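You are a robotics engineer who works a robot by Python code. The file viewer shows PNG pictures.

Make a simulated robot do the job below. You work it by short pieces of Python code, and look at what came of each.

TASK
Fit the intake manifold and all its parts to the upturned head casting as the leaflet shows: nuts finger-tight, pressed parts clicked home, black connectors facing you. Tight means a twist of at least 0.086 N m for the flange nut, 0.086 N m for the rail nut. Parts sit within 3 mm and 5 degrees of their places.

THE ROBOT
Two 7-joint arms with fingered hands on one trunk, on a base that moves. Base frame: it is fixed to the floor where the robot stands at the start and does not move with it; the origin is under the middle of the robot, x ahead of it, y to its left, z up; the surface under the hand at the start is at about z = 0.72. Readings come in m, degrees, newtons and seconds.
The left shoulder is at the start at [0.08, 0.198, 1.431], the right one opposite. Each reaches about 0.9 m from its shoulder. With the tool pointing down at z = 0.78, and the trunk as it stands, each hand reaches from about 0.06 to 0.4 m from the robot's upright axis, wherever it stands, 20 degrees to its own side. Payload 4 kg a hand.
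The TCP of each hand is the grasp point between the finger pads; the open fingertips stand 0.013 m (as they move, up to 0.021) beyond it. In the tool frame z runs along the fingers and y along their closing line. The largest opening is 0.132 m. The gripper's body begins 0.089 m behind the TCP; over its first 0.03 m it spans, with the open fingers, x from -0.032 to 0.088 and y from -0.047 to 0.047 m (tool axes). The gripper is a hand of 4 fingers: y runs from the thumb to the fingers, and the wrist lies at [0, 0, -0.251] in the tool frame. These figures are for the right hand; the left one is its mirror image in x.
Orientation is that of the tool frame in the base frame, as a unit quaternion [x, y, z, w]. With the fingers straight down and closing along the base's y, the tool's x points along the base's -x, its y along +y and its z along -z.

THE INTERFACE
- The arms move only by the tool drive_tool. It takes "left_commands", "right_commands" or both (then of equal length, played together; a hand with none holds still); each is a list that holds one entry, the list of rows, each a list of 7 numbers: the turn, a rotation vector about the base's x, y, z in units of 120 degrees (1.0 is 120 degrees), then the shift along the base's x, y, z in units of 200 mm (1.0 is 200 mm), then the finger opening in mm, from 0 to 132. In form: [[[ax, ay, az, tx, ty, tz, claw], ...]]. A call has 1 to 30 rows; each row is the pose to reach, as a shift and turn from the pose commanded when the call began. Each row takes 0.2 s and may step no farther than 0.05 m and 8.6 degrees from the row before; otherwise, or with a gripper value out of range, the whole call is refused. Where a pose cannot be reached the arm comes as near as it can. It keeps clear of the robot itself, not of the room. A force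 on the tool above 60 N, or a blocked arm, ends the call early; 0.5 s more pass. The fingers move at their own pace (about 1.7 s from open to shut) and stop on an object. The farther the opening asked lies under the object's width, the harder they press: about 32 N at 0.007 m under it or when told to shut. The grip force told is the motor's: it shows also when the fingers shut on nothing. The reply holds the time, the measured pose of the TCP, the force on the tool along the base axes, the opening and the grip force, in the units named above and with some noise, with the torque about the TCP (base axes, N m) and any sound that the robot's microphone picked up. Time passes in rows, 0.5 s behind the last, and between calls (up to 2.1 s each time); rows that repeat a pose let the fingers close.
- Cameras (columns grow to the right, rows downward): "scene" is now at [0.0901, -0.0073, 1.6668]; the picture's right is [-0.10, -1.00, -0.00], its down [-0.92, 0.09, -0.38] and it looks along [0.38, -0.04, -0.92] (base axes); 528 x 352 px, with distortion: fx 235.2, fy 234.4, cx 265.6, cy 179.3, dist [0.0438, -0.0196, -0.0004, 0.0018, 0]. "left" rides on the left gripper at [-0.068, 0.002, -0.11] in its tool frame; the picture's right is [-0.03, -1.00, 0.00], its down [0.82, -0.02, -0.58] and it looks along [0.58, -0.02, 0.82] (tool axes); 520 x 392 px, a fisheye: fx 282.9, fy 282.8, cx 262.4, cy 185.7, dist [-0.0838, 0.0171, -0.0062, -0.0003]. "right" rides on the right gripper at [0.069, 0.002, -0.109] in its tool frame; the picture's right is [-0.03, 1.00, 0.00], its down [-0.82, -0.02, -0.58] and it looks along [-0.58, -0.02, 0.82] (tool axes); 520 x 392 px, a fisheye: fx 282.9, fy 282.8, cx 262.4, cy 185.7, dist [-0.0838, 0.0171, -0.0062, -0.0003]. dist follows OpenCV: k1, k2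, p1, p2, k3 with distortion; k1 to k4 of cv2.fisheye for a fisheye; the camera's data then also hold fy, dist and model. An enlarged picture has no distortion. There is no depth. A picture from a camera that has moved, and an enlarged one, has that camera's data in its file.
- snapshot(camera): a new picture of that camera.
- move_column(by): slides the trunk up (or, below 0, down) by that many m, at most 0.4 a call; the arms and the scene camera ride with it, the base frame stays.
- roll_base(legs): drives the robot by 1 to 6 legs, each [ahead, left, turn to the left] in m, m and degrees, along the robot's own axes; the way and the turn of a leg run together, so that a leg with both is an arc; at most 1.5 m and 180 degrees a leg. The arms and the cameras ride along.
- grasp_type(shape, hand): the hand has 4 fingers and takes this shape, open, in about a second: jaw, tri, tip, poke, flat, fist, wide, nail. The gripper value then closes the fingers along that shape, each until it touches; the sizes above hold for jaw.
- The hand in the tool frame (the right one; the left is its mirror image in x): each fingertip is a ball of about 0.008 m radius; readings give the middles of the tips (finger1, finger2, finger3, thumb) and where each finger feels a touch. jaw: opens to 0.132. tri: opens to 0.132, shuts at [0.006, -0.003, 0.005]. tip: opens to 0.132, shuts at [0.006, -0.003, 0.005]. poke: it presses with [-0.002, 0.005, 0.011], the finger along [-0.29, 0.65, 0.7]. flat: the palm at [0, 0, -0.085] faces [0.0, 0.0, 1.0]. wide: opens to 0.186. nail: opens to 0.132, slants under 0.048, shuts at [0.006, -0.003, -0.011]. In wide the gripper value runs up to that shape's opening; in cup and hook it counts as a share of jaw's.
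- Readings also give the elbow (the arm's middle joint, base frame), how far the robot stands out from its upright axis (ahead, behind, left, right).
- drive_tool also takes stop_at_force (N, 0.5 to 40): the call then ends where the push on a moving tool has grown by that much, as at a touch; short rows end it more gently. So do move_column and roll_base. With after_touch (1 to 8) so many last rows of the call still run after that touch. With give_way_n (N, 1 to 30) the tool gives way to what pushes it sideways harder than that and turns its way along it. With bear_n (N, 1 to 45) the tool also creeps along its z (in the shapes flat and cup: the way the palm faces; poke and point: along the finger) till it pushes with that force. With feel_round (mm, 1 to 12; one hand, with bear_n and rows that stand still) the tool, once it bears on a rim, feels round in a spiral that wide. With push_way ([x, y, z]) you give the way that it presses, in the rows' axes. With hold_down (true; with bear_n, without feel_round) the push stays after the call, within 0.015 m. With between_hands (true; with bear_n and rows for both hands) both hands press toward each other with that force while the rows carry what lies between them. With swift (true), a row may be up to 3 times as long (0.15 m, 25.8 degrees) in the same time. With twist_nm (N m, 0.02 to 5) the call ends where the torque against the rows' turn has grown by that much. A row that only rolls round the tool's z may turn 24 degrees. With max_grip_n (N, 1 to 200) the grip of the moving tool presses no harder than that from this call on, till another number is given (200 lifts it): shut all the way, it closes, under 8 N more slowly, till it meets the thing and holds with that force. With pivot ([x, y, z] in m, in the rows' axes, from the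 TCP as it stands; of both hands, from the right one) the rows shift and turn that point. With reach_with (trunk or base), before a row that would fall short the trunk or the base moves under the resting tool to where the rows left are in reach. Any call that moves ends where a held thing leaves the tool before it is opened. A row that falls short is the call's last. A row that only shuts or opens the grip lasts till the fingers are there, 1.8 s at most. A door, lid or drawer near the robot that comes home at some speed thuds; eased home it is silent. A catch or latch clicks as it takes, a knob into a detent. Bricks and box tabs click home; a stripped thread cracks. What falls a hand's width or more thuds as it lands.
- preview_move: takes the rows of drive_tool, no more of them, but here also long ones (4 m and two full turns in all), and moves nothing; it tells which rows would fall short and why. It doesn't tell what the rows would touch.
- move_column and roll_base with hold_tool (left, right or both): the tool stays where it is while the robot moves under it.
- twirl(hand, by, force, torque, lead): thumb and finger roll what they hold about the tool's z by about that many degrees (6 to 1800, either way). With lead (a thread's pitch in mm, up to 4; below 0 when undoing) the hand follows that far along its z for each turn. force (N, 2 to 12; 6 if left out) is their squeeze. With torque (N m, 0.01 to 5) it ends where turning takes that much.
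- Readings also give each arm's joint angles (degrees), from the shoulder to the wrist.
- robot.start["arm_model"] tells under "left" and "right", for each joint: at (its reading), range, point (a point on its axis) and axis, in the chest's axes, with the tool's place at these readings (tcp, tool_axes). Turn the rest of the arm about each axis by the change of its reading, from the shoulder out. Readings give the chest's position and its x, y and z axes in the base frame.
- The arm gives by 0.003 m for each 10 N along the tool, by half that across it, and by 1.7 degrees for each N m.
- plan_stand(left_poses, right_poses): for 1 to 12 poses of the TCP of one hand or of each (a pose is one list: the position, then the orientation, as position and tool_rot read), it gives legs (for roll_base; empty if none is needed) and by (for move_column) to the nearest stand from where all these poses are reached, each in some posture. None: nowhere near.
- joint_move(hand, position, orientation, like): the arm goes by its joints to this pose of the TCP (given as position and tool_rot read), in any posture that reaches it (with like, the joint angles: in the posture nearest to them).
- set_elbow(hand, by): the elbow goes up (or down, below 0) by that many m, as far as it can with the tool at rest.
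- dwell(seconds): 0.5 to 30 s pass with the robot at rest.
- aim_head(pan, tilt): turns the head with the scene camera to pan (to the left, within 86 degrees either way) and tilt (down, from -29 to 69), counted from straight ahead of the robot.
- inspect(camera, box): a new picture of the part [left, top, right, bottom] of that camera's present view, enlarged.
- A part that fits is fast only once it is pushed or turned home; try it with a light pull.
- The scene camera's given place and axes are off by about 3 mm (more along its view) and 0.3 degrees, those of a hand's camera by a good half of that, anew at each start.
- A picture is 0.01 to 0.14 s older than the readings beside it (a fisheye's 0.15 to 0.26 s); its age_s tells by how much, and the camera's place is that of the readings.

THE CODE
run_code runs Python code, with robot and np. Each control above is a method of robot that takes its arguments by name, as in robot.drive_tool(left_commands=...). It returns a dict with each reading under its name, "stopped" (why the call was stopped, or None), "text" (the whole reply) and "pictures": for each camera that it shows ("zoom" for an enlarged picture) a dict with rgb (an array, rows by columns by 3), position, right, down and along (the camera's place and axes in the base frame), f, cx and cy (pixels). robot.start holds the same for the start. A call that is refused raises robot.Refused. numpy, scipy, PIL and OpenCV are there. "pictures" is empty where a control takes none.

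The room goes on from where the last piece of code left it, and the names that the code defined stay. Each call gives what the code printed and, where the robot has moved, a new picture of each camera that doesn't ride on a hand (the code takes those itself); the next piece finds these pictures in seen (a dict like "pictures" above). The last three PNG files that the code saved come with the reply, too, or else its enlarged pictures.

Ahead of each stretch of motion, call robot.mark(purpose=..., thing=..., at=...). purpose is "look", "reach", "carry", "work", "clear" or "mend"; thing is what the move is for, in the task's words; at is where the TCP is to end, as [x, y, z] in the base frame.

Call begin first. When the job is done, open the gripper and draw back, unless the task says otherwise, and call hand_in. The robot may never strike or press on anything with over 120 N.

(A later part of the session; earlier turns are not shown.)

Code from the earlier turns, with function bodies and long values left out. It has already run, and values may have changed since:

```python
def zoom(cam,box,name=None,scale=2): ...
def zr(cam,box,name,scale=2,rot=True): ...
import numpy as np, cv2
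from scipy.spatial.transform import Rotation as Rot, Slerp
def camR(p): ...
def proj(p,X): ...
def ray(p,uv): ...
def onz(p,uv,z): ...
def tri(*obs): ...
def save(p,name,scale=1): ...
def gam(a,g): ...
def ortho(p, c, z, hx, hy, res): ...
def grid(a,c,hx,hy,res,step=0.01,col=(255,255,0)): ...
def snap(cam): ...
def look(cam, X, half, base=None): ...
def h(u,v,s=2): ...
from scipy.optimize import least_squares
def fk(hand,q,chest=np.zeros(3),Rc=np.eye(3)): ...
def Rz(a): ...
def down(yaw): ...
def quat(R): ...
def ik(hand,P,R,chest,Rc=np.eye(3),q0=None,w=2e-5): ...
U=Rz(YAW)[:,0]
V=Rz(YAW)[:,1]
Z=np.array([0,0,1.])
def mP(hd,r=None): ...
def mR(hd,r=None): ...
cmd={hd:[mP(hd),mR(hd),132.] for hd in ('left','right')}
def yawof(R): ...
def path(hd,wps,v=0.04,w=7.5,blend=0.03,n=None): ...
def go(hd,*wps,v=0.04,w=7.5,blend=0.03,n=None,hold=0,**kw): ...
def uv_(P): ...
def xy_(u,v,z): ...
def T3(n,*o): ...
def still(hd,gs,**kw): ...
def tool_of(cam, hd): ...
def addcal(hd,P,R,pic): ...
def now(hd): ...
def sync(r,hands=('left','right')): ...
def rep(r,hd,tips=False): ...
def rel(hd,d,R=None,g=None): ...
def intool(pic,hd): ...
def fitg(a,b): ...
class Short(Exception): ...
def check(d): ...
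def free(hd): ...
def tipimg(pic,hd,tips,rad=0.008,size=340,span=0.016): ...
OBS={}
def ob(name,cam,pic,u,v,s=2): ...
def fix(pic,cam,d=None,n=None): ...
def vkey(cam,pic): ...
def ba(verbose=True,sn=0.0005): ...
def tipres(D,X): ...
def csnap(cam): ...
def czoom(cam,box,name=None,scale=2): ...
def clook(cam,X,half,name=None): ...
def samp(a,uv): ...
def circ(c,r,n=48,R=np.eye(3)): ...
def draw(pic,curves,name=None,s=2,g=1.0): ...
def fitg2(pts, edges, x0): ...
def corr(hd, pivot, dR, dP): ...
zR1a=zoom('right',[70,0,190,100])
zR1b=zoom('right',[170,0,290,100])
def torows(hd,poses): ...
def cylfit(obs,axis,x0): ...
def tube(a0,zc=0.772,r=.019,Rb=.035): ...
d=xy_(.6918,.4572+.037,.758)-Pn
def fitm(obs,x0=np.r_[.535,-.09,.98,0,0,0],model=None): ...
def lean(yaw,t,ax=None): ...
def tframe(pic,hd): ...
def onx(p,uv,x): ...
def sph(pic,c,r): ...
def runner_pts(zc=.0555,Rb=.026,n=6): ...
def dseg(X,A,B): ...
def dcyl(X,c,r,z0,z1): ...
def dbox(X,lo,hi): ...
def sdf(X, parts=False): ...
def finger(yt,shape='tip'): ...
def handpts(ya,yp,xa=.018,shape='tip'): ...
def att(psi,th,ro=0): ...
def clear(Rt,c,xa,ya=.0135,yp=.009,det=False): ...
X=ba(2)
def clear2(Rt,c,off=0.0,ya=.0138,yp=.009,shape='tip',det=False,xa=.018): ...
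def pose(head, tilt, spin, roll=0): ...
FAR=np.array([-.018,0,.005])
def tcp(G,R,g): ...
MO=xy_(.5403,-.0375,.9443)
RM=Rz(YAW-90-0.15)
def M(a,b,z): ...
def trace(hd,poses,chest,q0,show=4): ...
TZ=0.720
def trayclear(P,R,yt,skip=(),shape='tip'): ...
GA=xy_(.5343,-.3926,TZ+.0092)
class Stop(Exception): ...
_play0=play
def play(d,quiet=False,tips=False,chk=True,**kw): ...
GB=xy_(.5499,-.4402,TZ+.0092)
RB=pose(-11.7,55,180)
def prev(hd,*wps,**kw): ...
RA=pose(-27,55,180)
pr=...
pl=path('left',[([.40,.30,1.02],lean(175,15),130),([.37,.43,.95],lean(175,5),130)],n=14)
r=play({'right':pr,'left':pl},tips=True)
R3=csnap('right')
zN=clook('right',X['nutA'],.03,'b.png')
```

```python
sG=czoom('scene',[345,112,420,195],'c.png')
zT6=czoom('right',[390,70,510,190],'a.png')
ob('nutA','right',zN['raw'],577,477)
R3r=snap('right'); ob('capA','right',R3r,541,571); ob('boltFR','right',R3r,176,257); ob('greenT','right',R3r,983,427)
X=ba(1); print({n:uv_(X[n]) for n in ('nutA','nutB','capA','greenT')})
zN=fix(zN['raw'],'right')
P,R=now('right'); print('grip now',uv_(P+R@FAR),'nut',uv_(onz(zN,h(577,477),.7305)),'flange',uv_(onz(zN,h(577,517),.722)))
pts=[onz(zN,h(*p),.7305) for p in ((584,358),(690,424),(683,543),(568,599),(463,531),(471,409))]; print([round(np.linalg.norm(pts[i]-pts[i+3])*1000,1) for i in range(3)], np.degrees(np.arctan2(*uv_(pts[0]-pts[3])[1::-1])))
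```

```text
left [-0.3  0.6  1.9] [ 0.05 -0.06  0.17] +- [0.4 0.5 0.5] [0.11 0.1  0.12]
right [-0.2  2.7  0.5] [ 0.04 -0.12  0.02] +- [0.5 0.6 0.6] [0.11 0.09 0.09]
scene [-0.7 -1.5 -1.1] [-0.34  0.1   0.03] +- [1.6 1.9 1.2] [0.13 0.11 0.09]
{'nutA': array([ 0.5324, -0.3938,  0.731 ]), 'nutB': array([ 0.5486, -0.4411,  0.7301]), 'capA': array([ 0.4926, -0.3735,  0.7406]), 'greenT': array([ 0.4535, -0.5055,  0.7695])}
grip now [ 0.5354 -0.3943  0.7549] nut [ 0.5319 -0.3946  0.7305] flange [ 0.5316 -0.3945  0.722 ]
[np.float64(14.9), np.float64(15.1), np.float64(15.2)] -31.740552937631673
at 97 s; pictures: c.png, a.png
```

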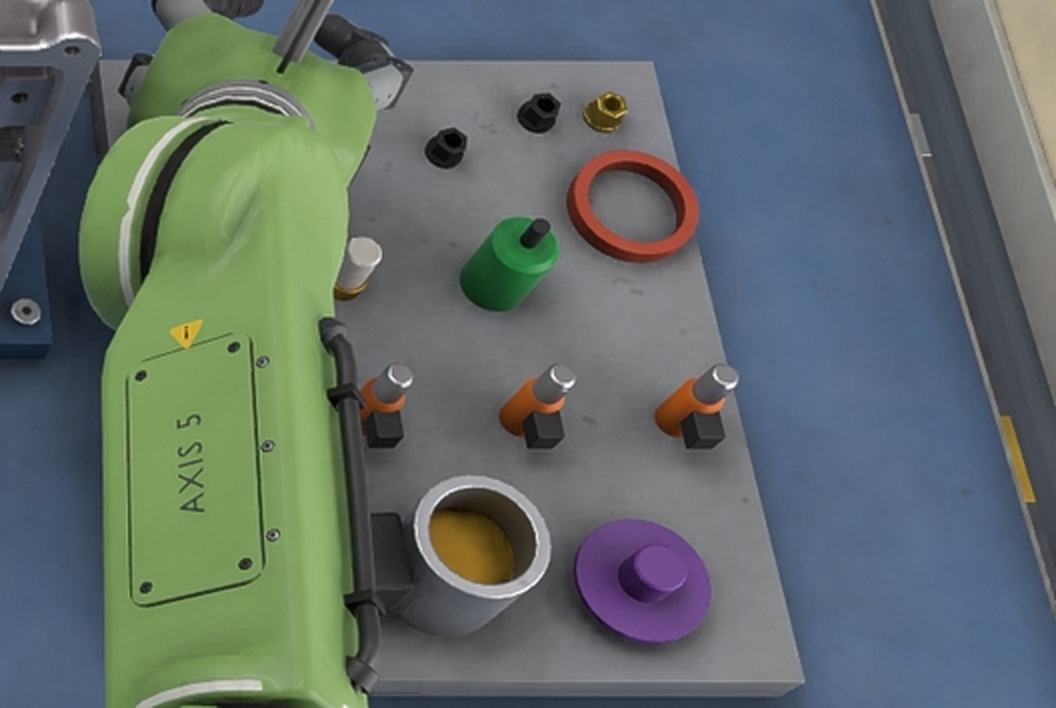

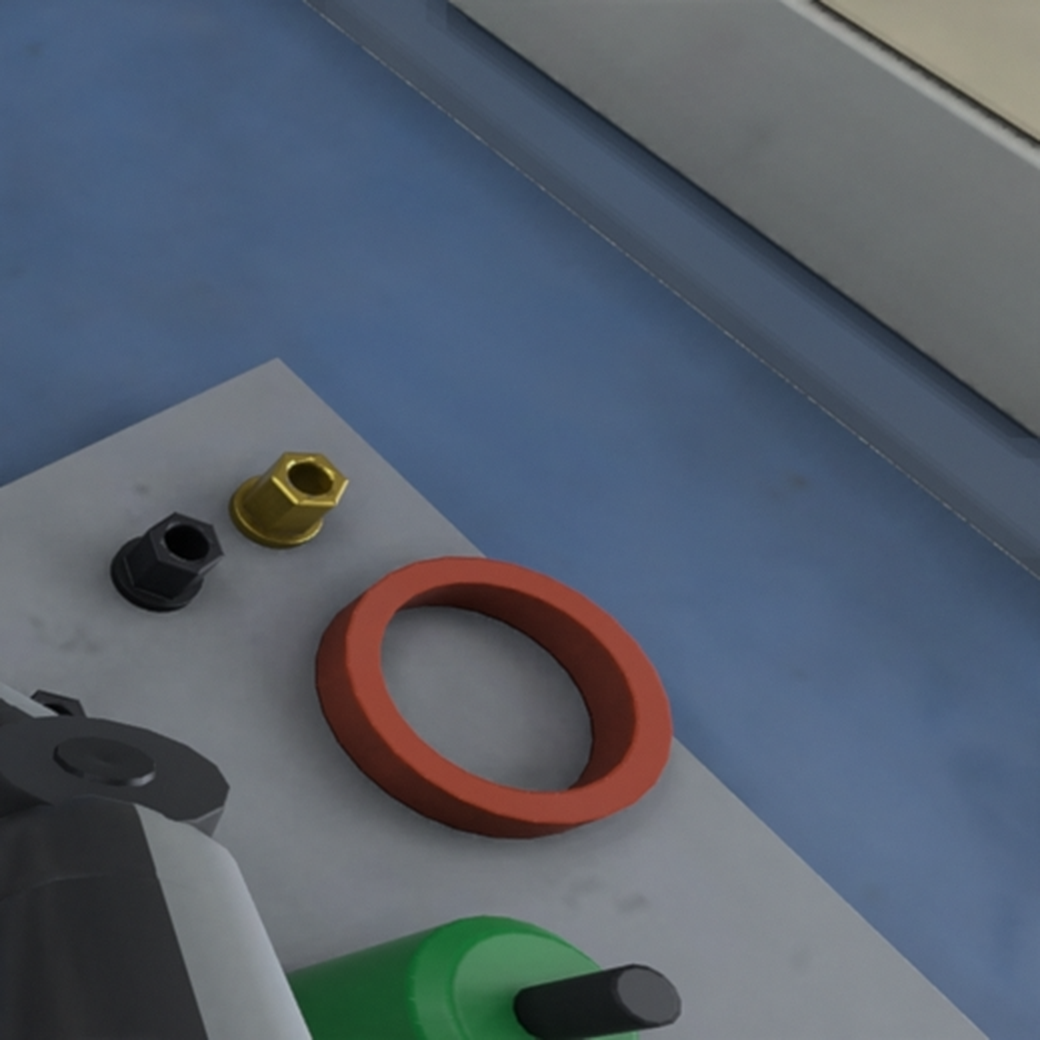

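```python
for n,p in dict(nutC=(311,478),bnut2=(187,544),greenT=(646,996)).items(): ob(n,'right',zT6['raw'],*p)
for n,p in dict(nutC=(612,104),bnut2=(543,104),bnut1=(451,140),greenT=(540,226),white=(364,251),inj2=(399,376),inj3=(561,377),inj4=(725,376),boltNR=(26,312),purple=(660,566)).items(): ob(n,'scene',sG['raw'],*p)
ob('purple','right',zR1a,449,352); ob('inj4','right',zR1a,374,811); ob('inj3','right',zR1a,692,836); ob('inj2','right',zR1b,237,815); ob('inj1','right',zR1b,740,855); ob('capB','right',zR1b,727,189)
X=ba(1)
zN=fix(zN['raw'],'right'); N=onz(zN,h(577,477),.7305); print(uv_(N))
P,R=now('right'); d=N-(P+R@FAR); d[2]=0
r=go('right',rel('right',d-Z*0.012),rel('right',d-Z*0.030),v=0.005,blend=0,stop_at_force=2,tips=True)
P,R=now('right'); print('grip',uv_(P+R@FAR))
zN=clook('right',N,.03,'b.png')
```

```text
left [-0.3  0.6  1.9] [ 0.04 -0.06  0.17] +- [0.4 0.5 0.5] [0.11 0.1  0.11]
right [-0.2  2.7  0.5] [ 0.03 -0.1  -0.01] +- [0.4 0.5 0.6] [0.1  0.09 0.09]
scene [-0.6 -1.8 -1.3] [-0.38  0.1   0.02] +- [1.5 1.9 1.2] [0.13 0.1  0.09]
Traceback (most recent call last):
  File "code86", line 6, in <module>
    zN=fix(zN['raw'],'right'); N=onz(zN,h(577,477),.7305); print(uv_(N))
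           ~~^^^^^^^
KeyError: 'raw'
at 97 s; pictures: none, as the robot has not moved
```

```python
zN=clook('right',X['nutA'],.03)
zNo=OBS['nutA'][-1][1]; N=onz(fix(zNo,'right'),h(577,477),.7305); print(uv_(N))
P,R=now('right'); d=N-(P+R@FAR); d[2]=0
r=go('right',rel('right',d-Z*0.012),rel('right',d-Z*0.030),v=0.005,blend=0,stop_at_force=2,tips=True)
P,R=now('right'); print('grip',uv_(P+R@FAR))
zN=clook('right',N,.03,'b.png')
```

```text
[ 0.5318 -0.3947  0.7305]
R t98.7 [ 0.4971 -0.4482  0.7476] uv [ 0.5378 -0.3985] yaw 147.7 tilt [ 39.6 -25. ] F [-0.2, 0.0, 0.5] M [0.0, -0.05, 0.02] op 0.0236 gf 0.1
   tips [[0.0179, 0.0197, 0.0065], [-0.0184, 0.0189, 0.0049], [-0.0179, -0.02, 0.0062], [0.0182, -0.0199, 0.005]]
   | stops so far: 1 | stopped in row 8 (right hand): the force on the tool changed by as much as was asked; the commanded pose now lies on the row's line, as far along as the tool got
grip [ 0.5322 -0.3957  0.73  ]
at 99 s; pictures: scene, b.png
```

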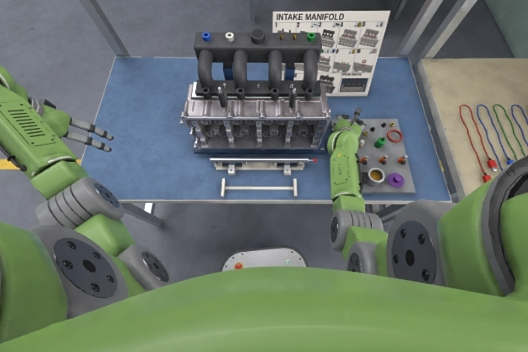

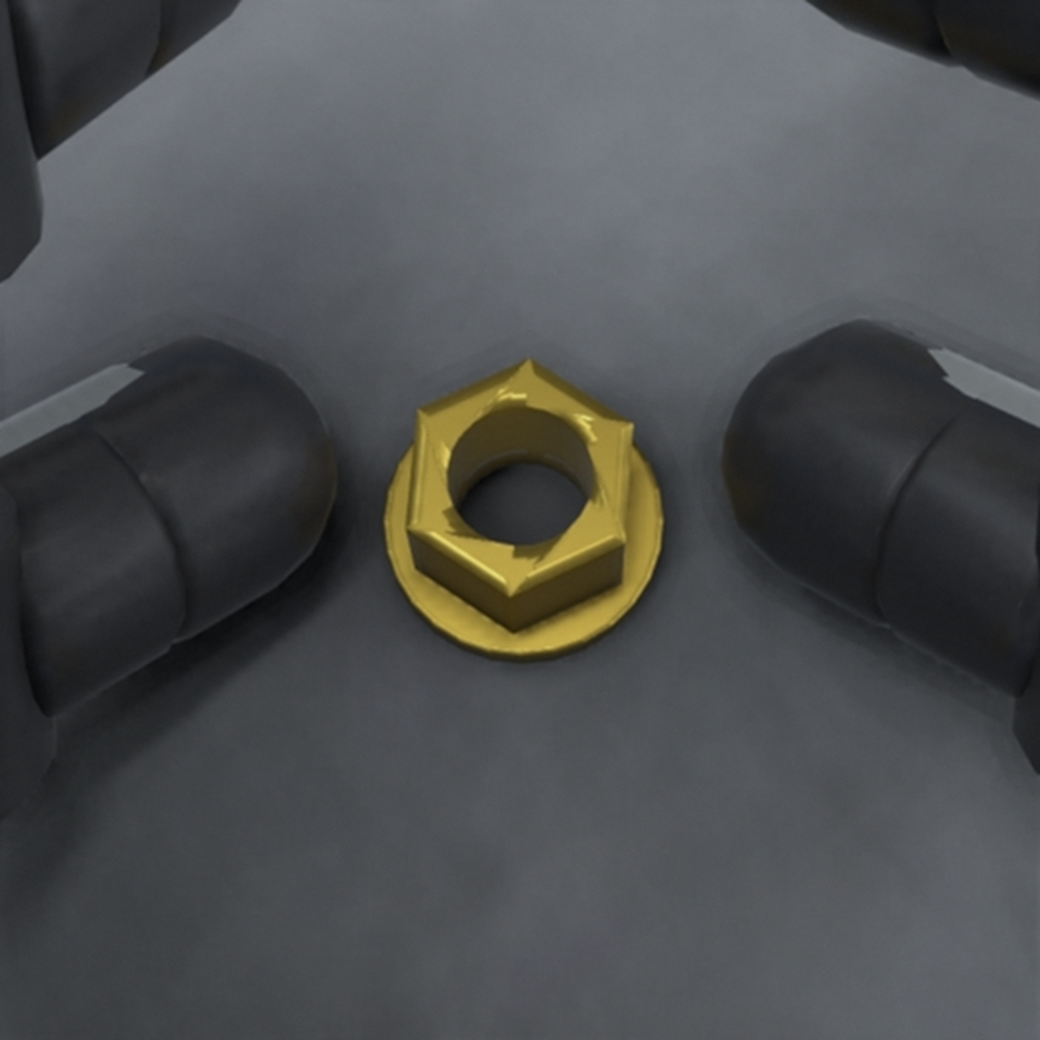

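```python
P,R,_=cmd['right']; fw=R[:,2].copy(); fw[2]=0; fw/=np.linalg.norm(fw); P1=P-fw*0.001
r=play({'right':[(P1,R,18),(P1,R,0),(P1,R,0),(P1,R,0),(P1,R,0)]},max_grip_n=10,tips=True)
robot.mark(purpose='carry',thing='flange nut',at=tcp(M(0,0,.02),pose(0,55,180),FAR).tolist())
r=go('right',rel('right',Z*0.02),v=0.008,tips=True)
P,R=now('right'); zN=clook('right',P+R@FAR,.03,'b.png'); save(gam(snap('right')['rgb'],.8),'a.png',2)
```

```text
R t105.1 [ 0.4955 -0.4455  0.7467] uv [ 0.5359 -0.3959] yaw 147.7 tilt [ 39.6 -25. ] F [-0.2, -0.3, 0.0] M [0.0, 0.01, 0.0] op 0.0151 gf 10.2
   tips [[0.0176, 0.0037, -0.0001], [-0.0179, 0.0123, 0.0038], [-0.0176, -0.0119, 0.0041], [0.0181, -0.0084, 0.0017]]
   | right_mean force: [-0.22, 0.06, 0.18] | right_touch: [-, [-0.0184, 0.0068, 0.0037], [-0.019, -0.007, 0.0029], -] | stops so far: 1
R t106.7 [ 0.4944 -0.4464  0.767 ] uv [ 0.535  -0.3969] yaw 147.8 tilt [ 39.6 -25. ] F [-0.7, 0.4, 0.0] M [0.0, 0.05, -0.03] op 0.0151 gf 9.7
   tips [[0.0176, 0.0037, -0.0001], [-0.0179, 0.0123, 0.0038], [-0.0176, -0.0119, 0.0041], [0.0181, -0.0084, 0.0017]]
   | right_touch: [-, [-0.0182, 0.0065, 0.0041], [-0.0187, -0.006, 0.0036], -] | stops so far: 1
at 108 s; pictures: scene, b.png, a.png
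```

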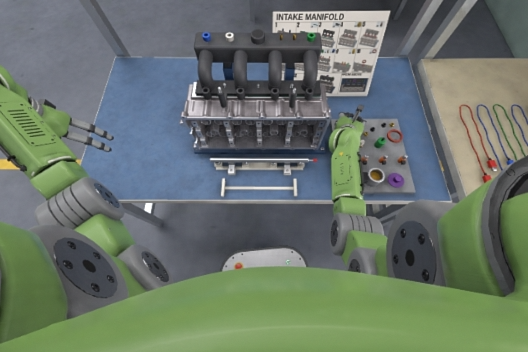

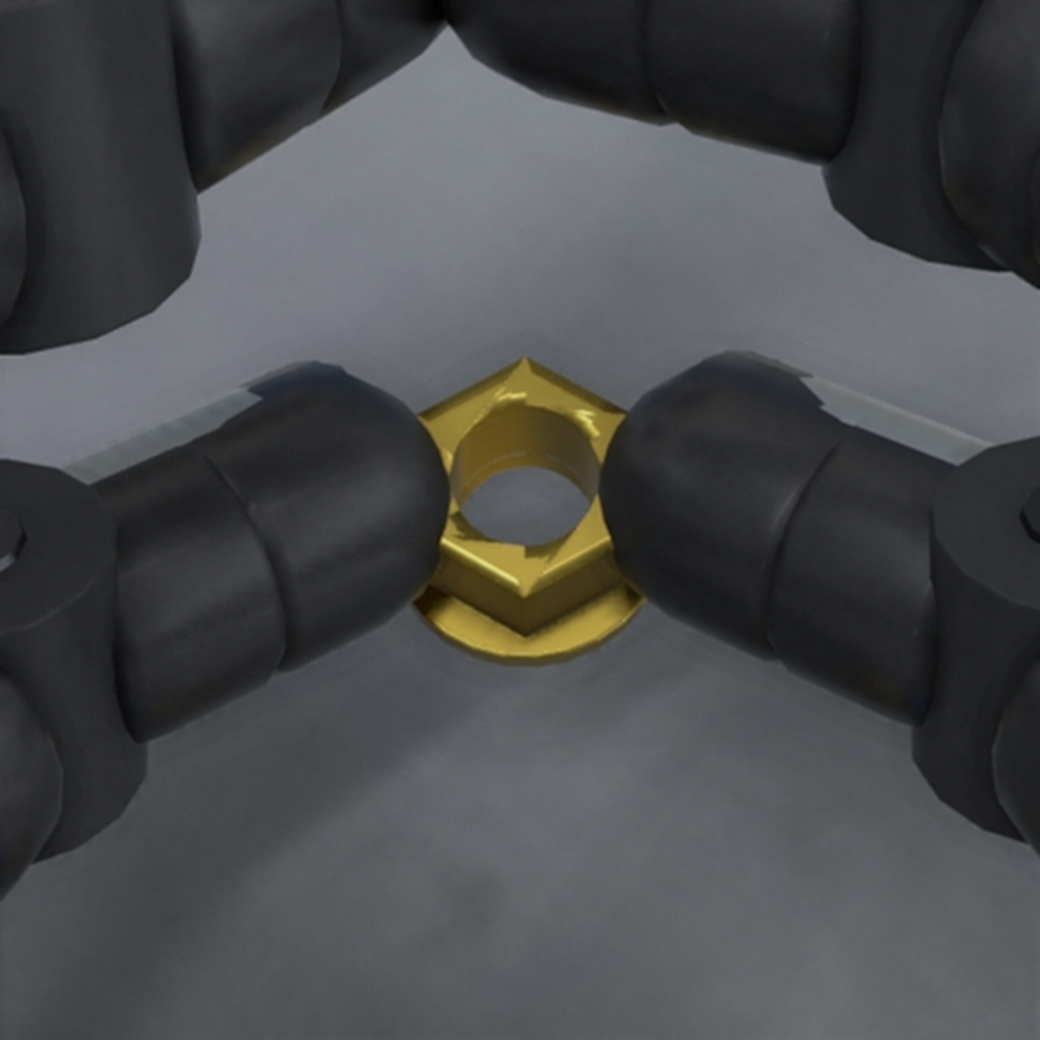

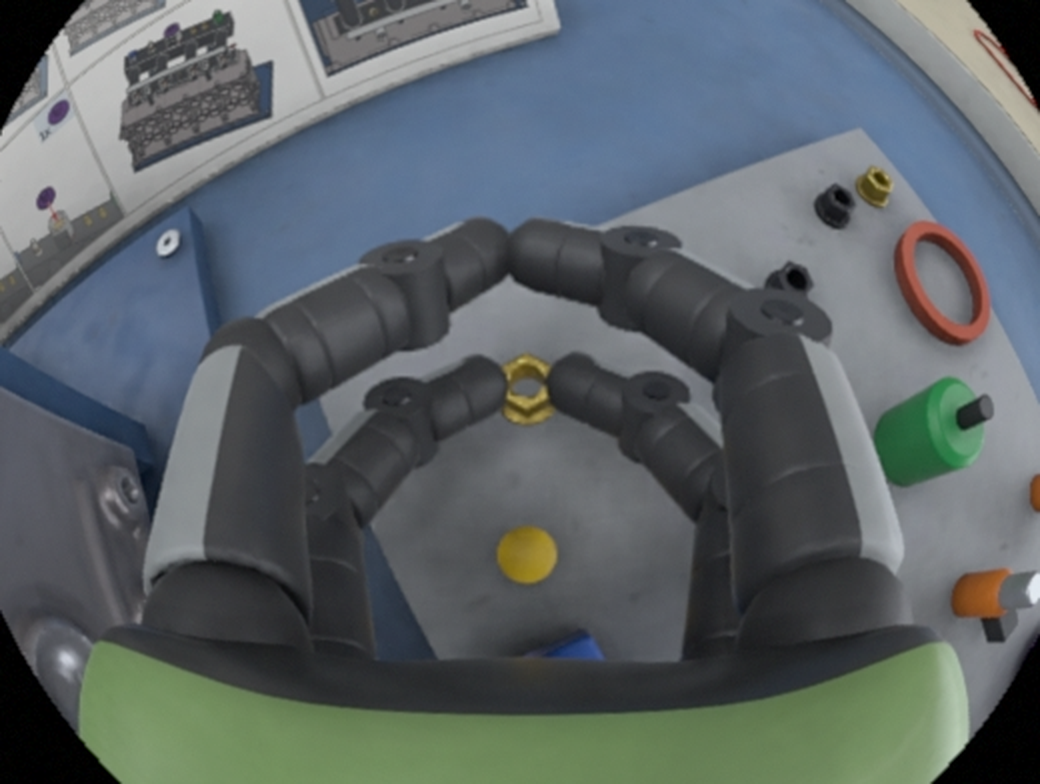

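```python
def pathclear(poses,ya,yp,shape='tip',xa=-.018):
    worst=(9,None)
    for i,(P,R,g) in enumerate(poses):
        H=handpts(ya,yp,xa,shape); W=H[:,:3]@R.T+P; o=sdf((W-MO)@RM,True)
        for k,v in o.items():
            d=(v-H[:,3]); j=d.argmin()
            if d[j]<worst[0]: worst=(d[j],(i,k,int(j)))
    return round(worst[0]*1000,1),worst[1]
def fitnut(pic,corners,hd='right',af=.013):
    # hex corners in order; returns top centre in the base frame assuming a level nut
    def res(x):
        out=[]
        for k,uv in corners:
            a=x[3]-k*np.pi/3; out+=list(proj(pic,x[:3]+af/np.sqrt(3)*np.array([np.cos(a),np.sin(a),0]))-h(*uv))
        return np.array(out)
    P,R=tool_of(pic['raw'],hd); c=P+R@FAR
    s=min((least_squares(res,np.r_[c,a0],x_scale=[.001,.001,.001,.1]) for a0 in (-.6,0,.6)),key=lambda s:s.cost); return s.x,np.abs(s.fun).max()
P,R=now('right'); G=P+R@FAR
top=onz(zN,h(525,478),G[2]+.0015); nut_t=R.T@(top-P); print('nut top in tool',nut_t, fitnut(zN,[(0,(525,358)),(3,(525,598))])[0][:3]-G, top-G)
RS=pose(0,55,180)
NH=.0115
w=[(tcp(G+Z*.10-U*.01,R,FAR),R),(tcp(xy_(.50,-.36,1.02),RS,FAR),pose(-15,55,180)),(tcp(M(.16,-.035,.098),RS,FAR),RS),(tcp(M(.0,-.025,.095),RS,FAR),RS),(tcp(M(0,-.014,.05),RS,FAR),RS),(tcp(M(0,-.003,.0127+NH+.007),RS,nut_t),RS)]
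print(pathclear(path('right',w,v=0.01,blend=.02),.0125,.007))
r=go('right',*w,v=0.035,blend=.02,tips=True); print(r['right_joint angles'],r['right_elbow'])
P,R=now('right'); zN=clook('right',P+R@FAR,.045,'b.png'); save(gam(snap('right')['rgb'],.8),'a.png',2)
```

```text
nut top in tool [-0.0172 -0.0001  0.0036] [-0.0005  0.0005  0.0017] [-0.0005  0.0005  0.0015]
(np.float64(1.6), (68, 'runner', 4))
R t114.8 [ 0.5366 -0.0866  0.9904] uv [ 0.5424 -0.0348] yaw 174.4 tilt [46.5 -4.6] F [-2.2, -0.8, -0.1] M [-0.02, 0.03, 0.13] op 0.0122 gf 10.0
   tips [[0.0186, 0.0024, 0.0007], [-0.0175, 0.011, 0.003], [-0.0177, -0.009, 0.0029], [0.0185, -0.0085, 0.0014]]
   | right_touch: [-, [-0.0182, 0.0075, 0.0043], [-0.019, -0.0057, 0.0043], -] | stops so far: 1
[-26.3, -7.8, 53.9, 67.7, 129.7, 78.1, -80.2] [0.0673, -0.1981, 1.0439]
at 116 s; pictures: scene, b.png, a.png
```

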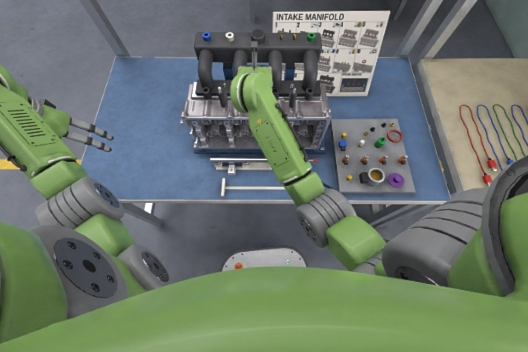

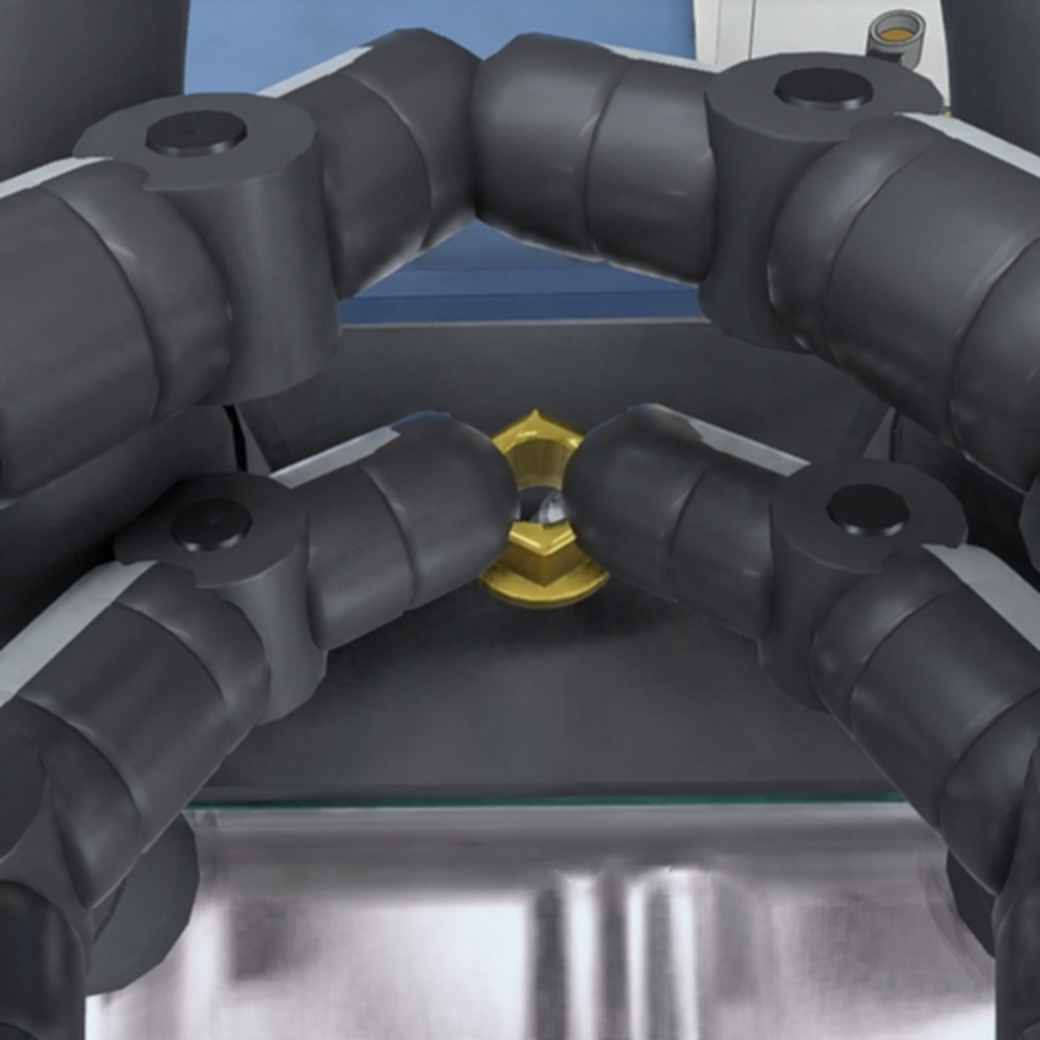

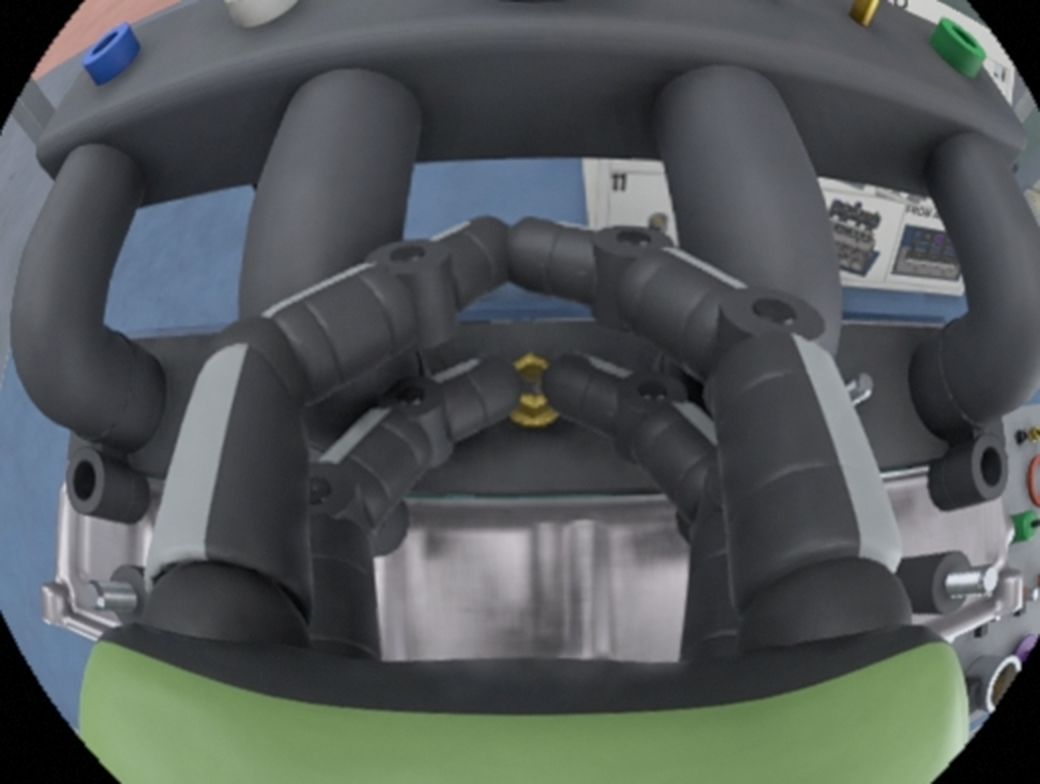

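```python
zN=clook('right',P+R@FAR-Z*.003,.016); save(gam(zN['rgb'],.7),'a.png',2)
zS_=czoom('right',[405,170,460,220],'b.png')
print(uv_(P+R@FAR),RM.T@(P+R@FAR-MO), RM.T@(cmd['right'][0]+R@FAR-MO))
```

```text
[ 0.5361 -0.0346  0.9727] [-0.0029 -0.0042  0.0284] [ 0.0002 -0.0024  0.0297]
at 119 s; pictures: a.png, b.png
```

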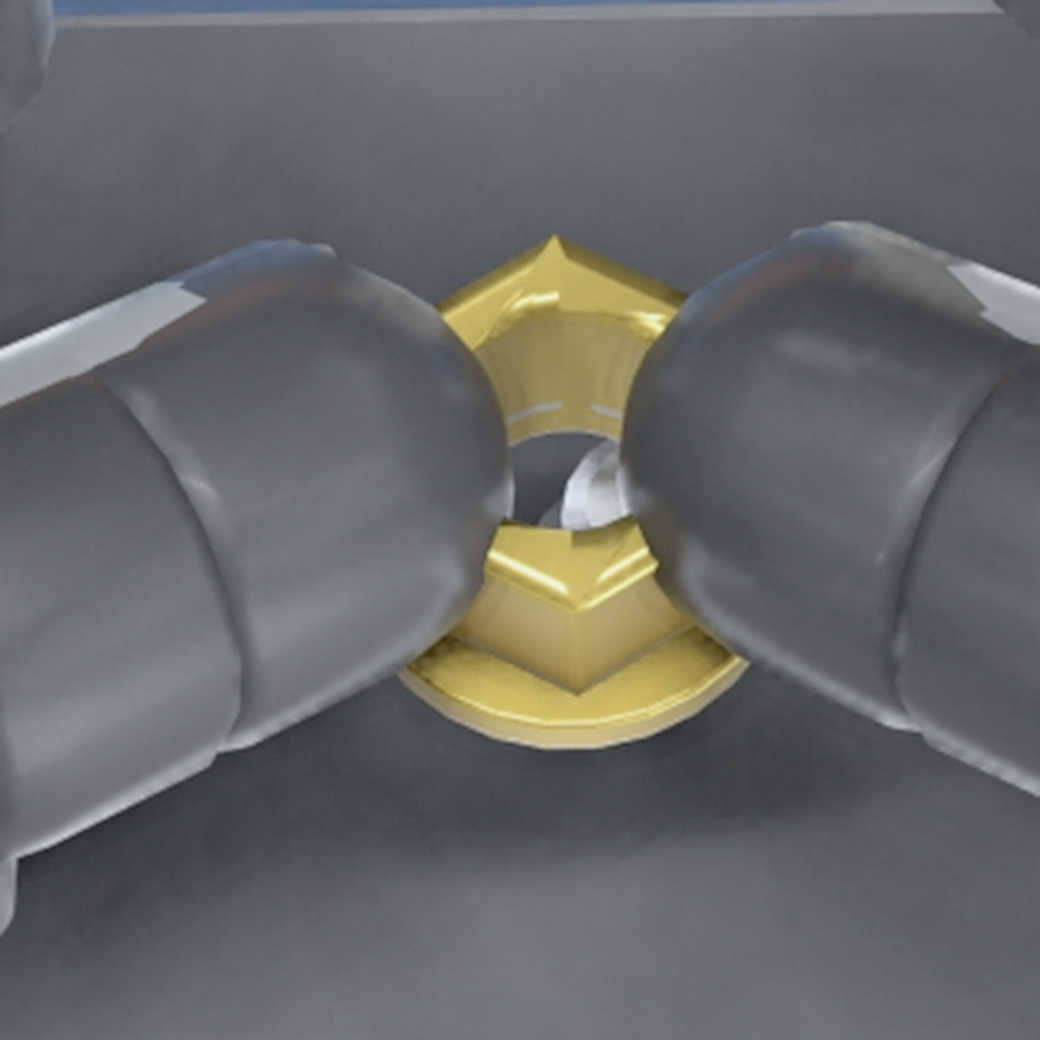

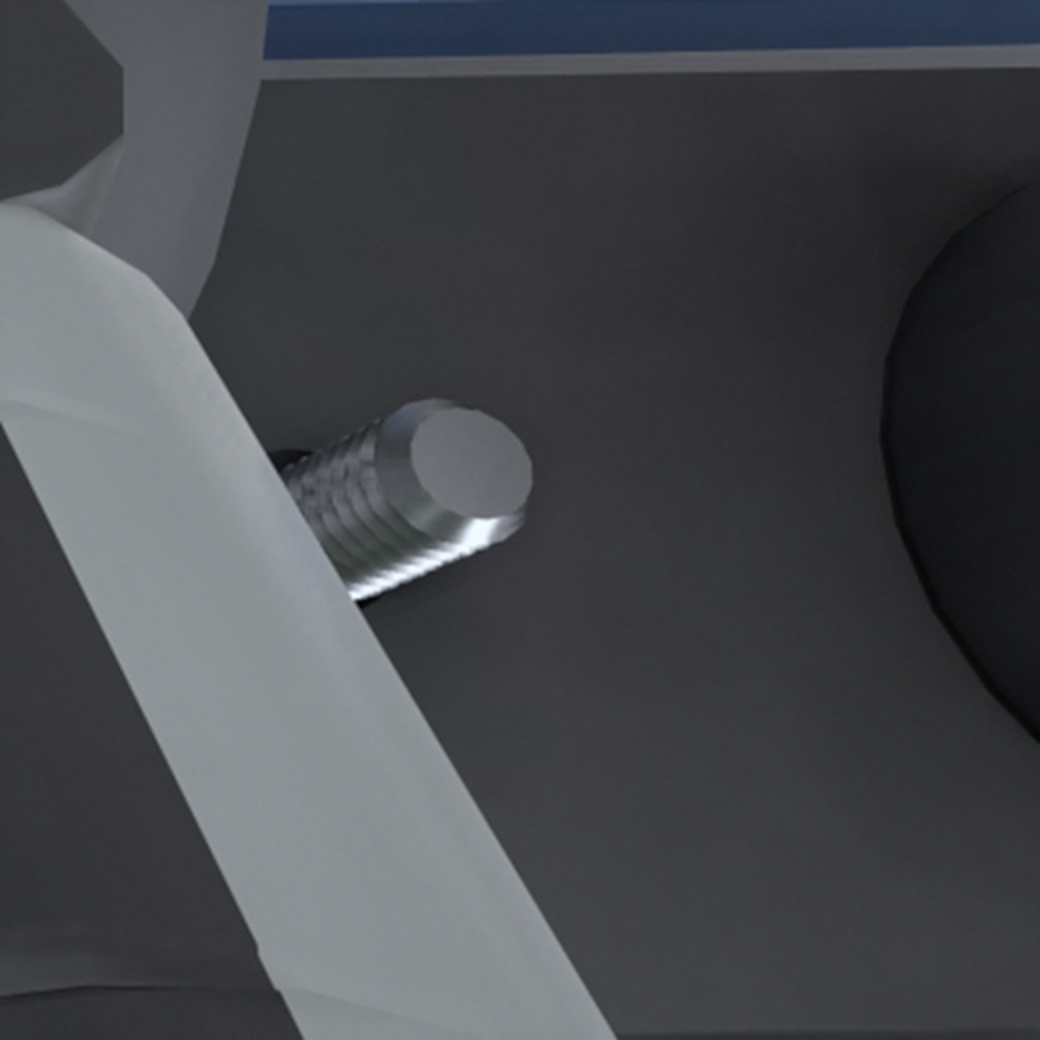

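```python
SB=onz(zN,h(648,495),.957); SRr=onz(zS_,h(471,463),.957); print('studs',uv_(SB),uv_(SRr))
o,d=ray(zN,h(566.5,422)); _,d1=ray(zN,h(555,236)); _,d2=ray(zN,h(578,608))
dist=0.015*np.cos(np.radians(24.8))/np.linalg.norm(d1-d2); top=o+d*dist
ax=Rot.from_rotvec(V*np.radians(6)).apply(Z); bot=top-ax*.011
P,R=tool_of(zN['raw'],'right'); print('top',uv_(top),'bot',uv_(bot),'grip',uv_(P+R@FAR),dist)
tgt=xy_((SB@U+SRr@U)/2,(SB@V+SRr@V+.1074)/2,.957+.002)
dR=Rot.from_rotvec(V*np.radians(-6)).as_matrix()
Pn=bot+dR@(P-bot)+(tgt-bot); dP=Pn-P; print('move',uv_(dP),uv_(tgt-bot))
```

```text
studs [ 0.5382 -0.0392  0.957 ] [ 0.5377 -0.1462  0.957 ]
top [ 0.5358 -0.036   0.974 ] bot [ 0.5346 -0.036   0.963 ] grip [ 0.5362 -0.0347  0.9727] 0.14195165384341463
move [ 0.0005 -0.0031 -0.0034] [ 0.0034 -0.0031 -0.004 ]
at 119 s; pictures: none, as the robot has not moved
```

```python
P0=cmd['right'][0].copy(); Rn=dR@cmd['right'][1]
r=play({'right':[(P0+dP*np.array([.6,.6,.3]),Slerp([0,1],Rot.from_matrix([cmd['right'][1],Rn]))(.6).as_matrix(),0),(P0+dP,Rn,0)]},tips=True,chk=False)
P,R=now('right'); zN=clook('right',P+R@FAR-Z*.003,.016); save(gam(zN['rgb'],.7),'a.png',2)
```

```text
R t121.4 [ 0.5382 -0.0901  0.9867] uv [ 0.5444 -0.0381] yaw 174.5 tilt [49.9 -4.7] F [-0.5, -0.6, 0.1] M [0.01, 0.02, 0.01] op 0.0109 gf 9.5
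   tips [[0.018, 0.0027, 0.0011], [-0.0182, 0.0111, 0.0038], [-0.0177, -0.009, 0.0029], [0.0185, -0.0085, 0.0014]]
   | right_touch: [-, [-0.0191, 0.0079, 0.0041], [-0.0191, -0.0052, 0.0039], -] | stops so far: 1
at 122 s; pictures: scene, a.png
```

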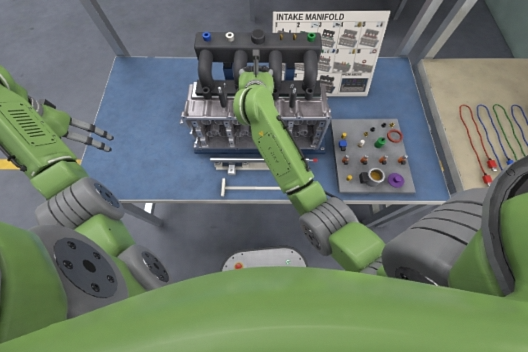

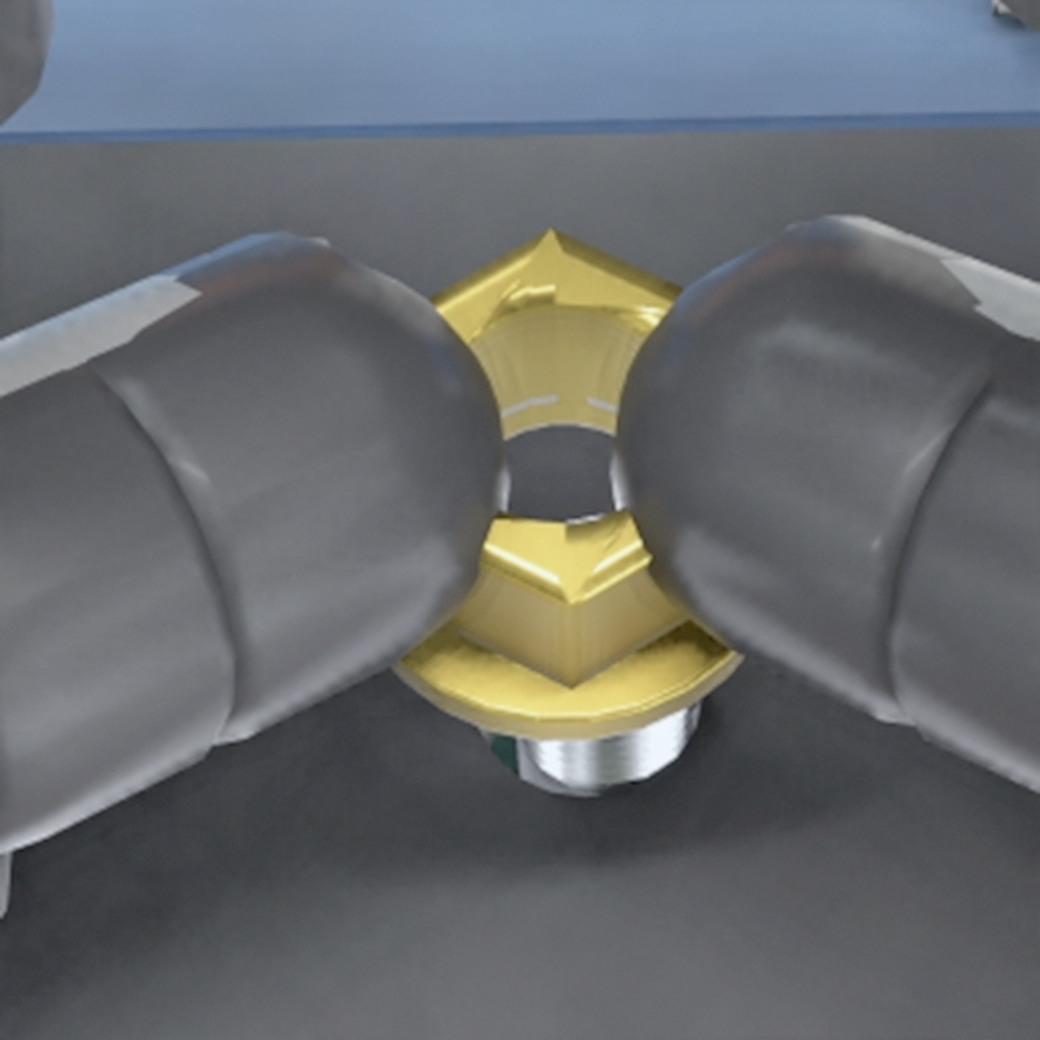

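```python
sb=onz(zN,h(609,790),.9445)+U*.0036; sf=onz(zN,h(606,513),.9565)-U*.0033
o,d=ray(zN,h(561.5,415.5)); _,d1=ray(zN,h(552,229)); _,d2=ray(zN,h(571,602))
dist=0.015*np.cos(np.radians(24.8))/np.linalg.norm(d1-d2); top=o+d*dist; bot=onz(zN,h(567,525),top[2]-.011)
print(uv_(sb),uv_(sf),uv_(top),uv_(bot))
d=(sb+sf)/2-bot; d[2]=0; print(uv_(d))
assert np.linalg.norm(d)<.0035
r=go('right',rel('right',d),n=1,quiet=True,chk=False)
r=go('right',rel('right',-Z*0.012),v=0.002,stop_at_force=2.0,tips=True,chk=False)
P,R=now('right'); print(RM.T@(P+R@FAR-MO)); zN=clook('right',P+R@FAR-Z*.003,.016); save(gam(zN['rgb'],.7),'a.png',2)
```

```text
[ 0.5375 -0.0406  0.9445] [ 0.538  -0.0407  0.9565] [ 0.5393 -0.0391  0.9701] [ 0.5397 -0.0392  0.9591]
[-0.0019 -0.0015  0.    ]
R t126.2 [ 0.5366 -0.0914  0.9811] uv [ 0.5429 -0.0396] yaw 174.5 tilt [50.  -4.7] F [1.4, -0.2, -0.4] M [0.02, -0.04, 0.01] op 0.0108 gf 10.3
   tips [[0.018, 0.0027, 0.0011], [-0.0182, 0.0111, 0.0038], [-0.0179, -0.0087, 0.004], [0.0185, -0.0085, 0.0014]]
   | right_touch: [-, [-0.0196, 0.0079, 0.005], [-0.0191, -0.0061, 0.0046], -] | stops so far: 1 | stopped in row 6 (right hand): the force on the tool changed by as much as was asked; the commanded pose now lies on the row's line, as far along as the tool got
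[ 0.002  -0.0017  0.0187]
at 127 s; pictures: scene, a.png
```

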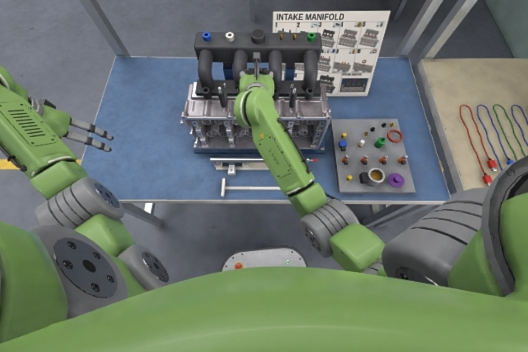

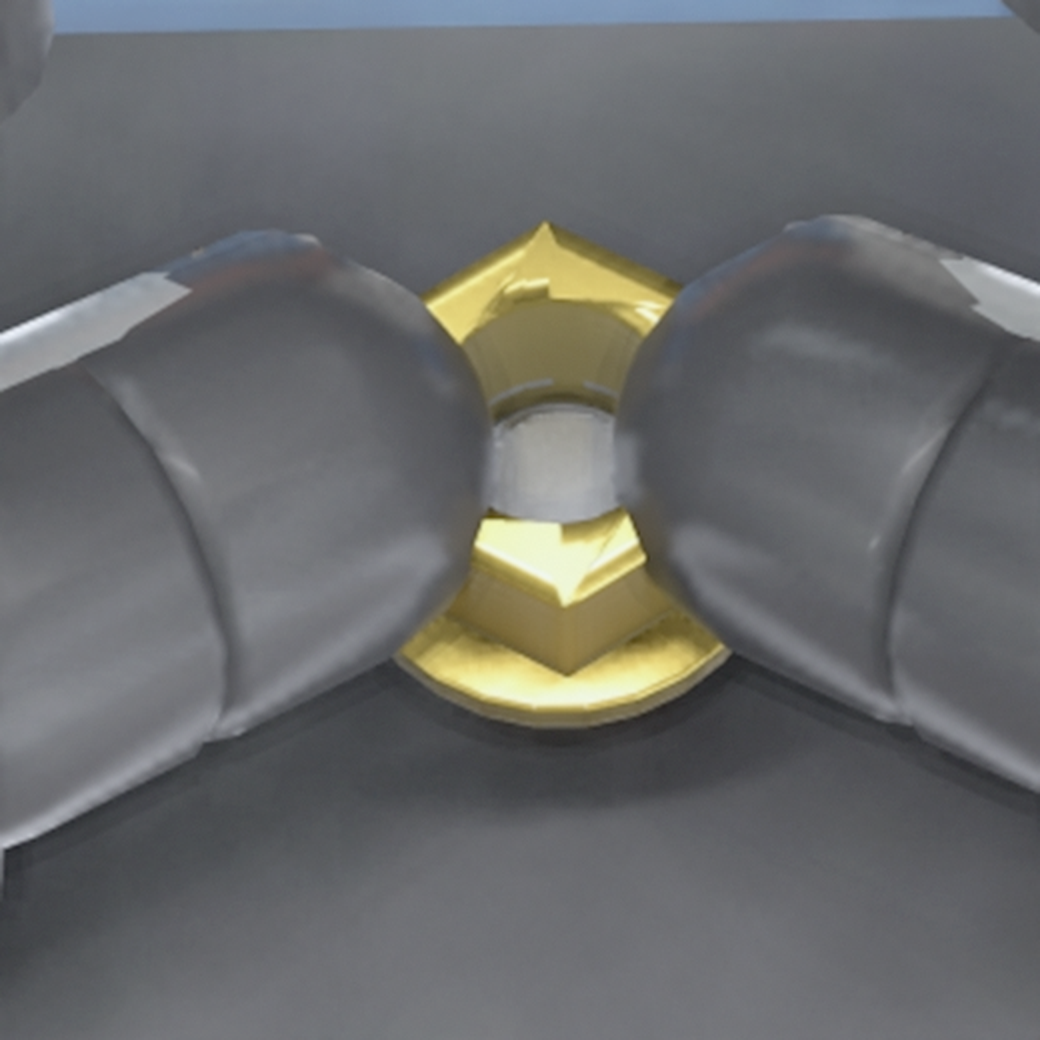

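```python
p=csnap('right'); save(p,'a.png',2)
z=clook('right',M(0,0,0.014),45,'b.png')
s=clook('scene',M(0,0,0.014),45,'c.png')
```

```text
at 130 s; pictures: a.png, b.png, c.png
```

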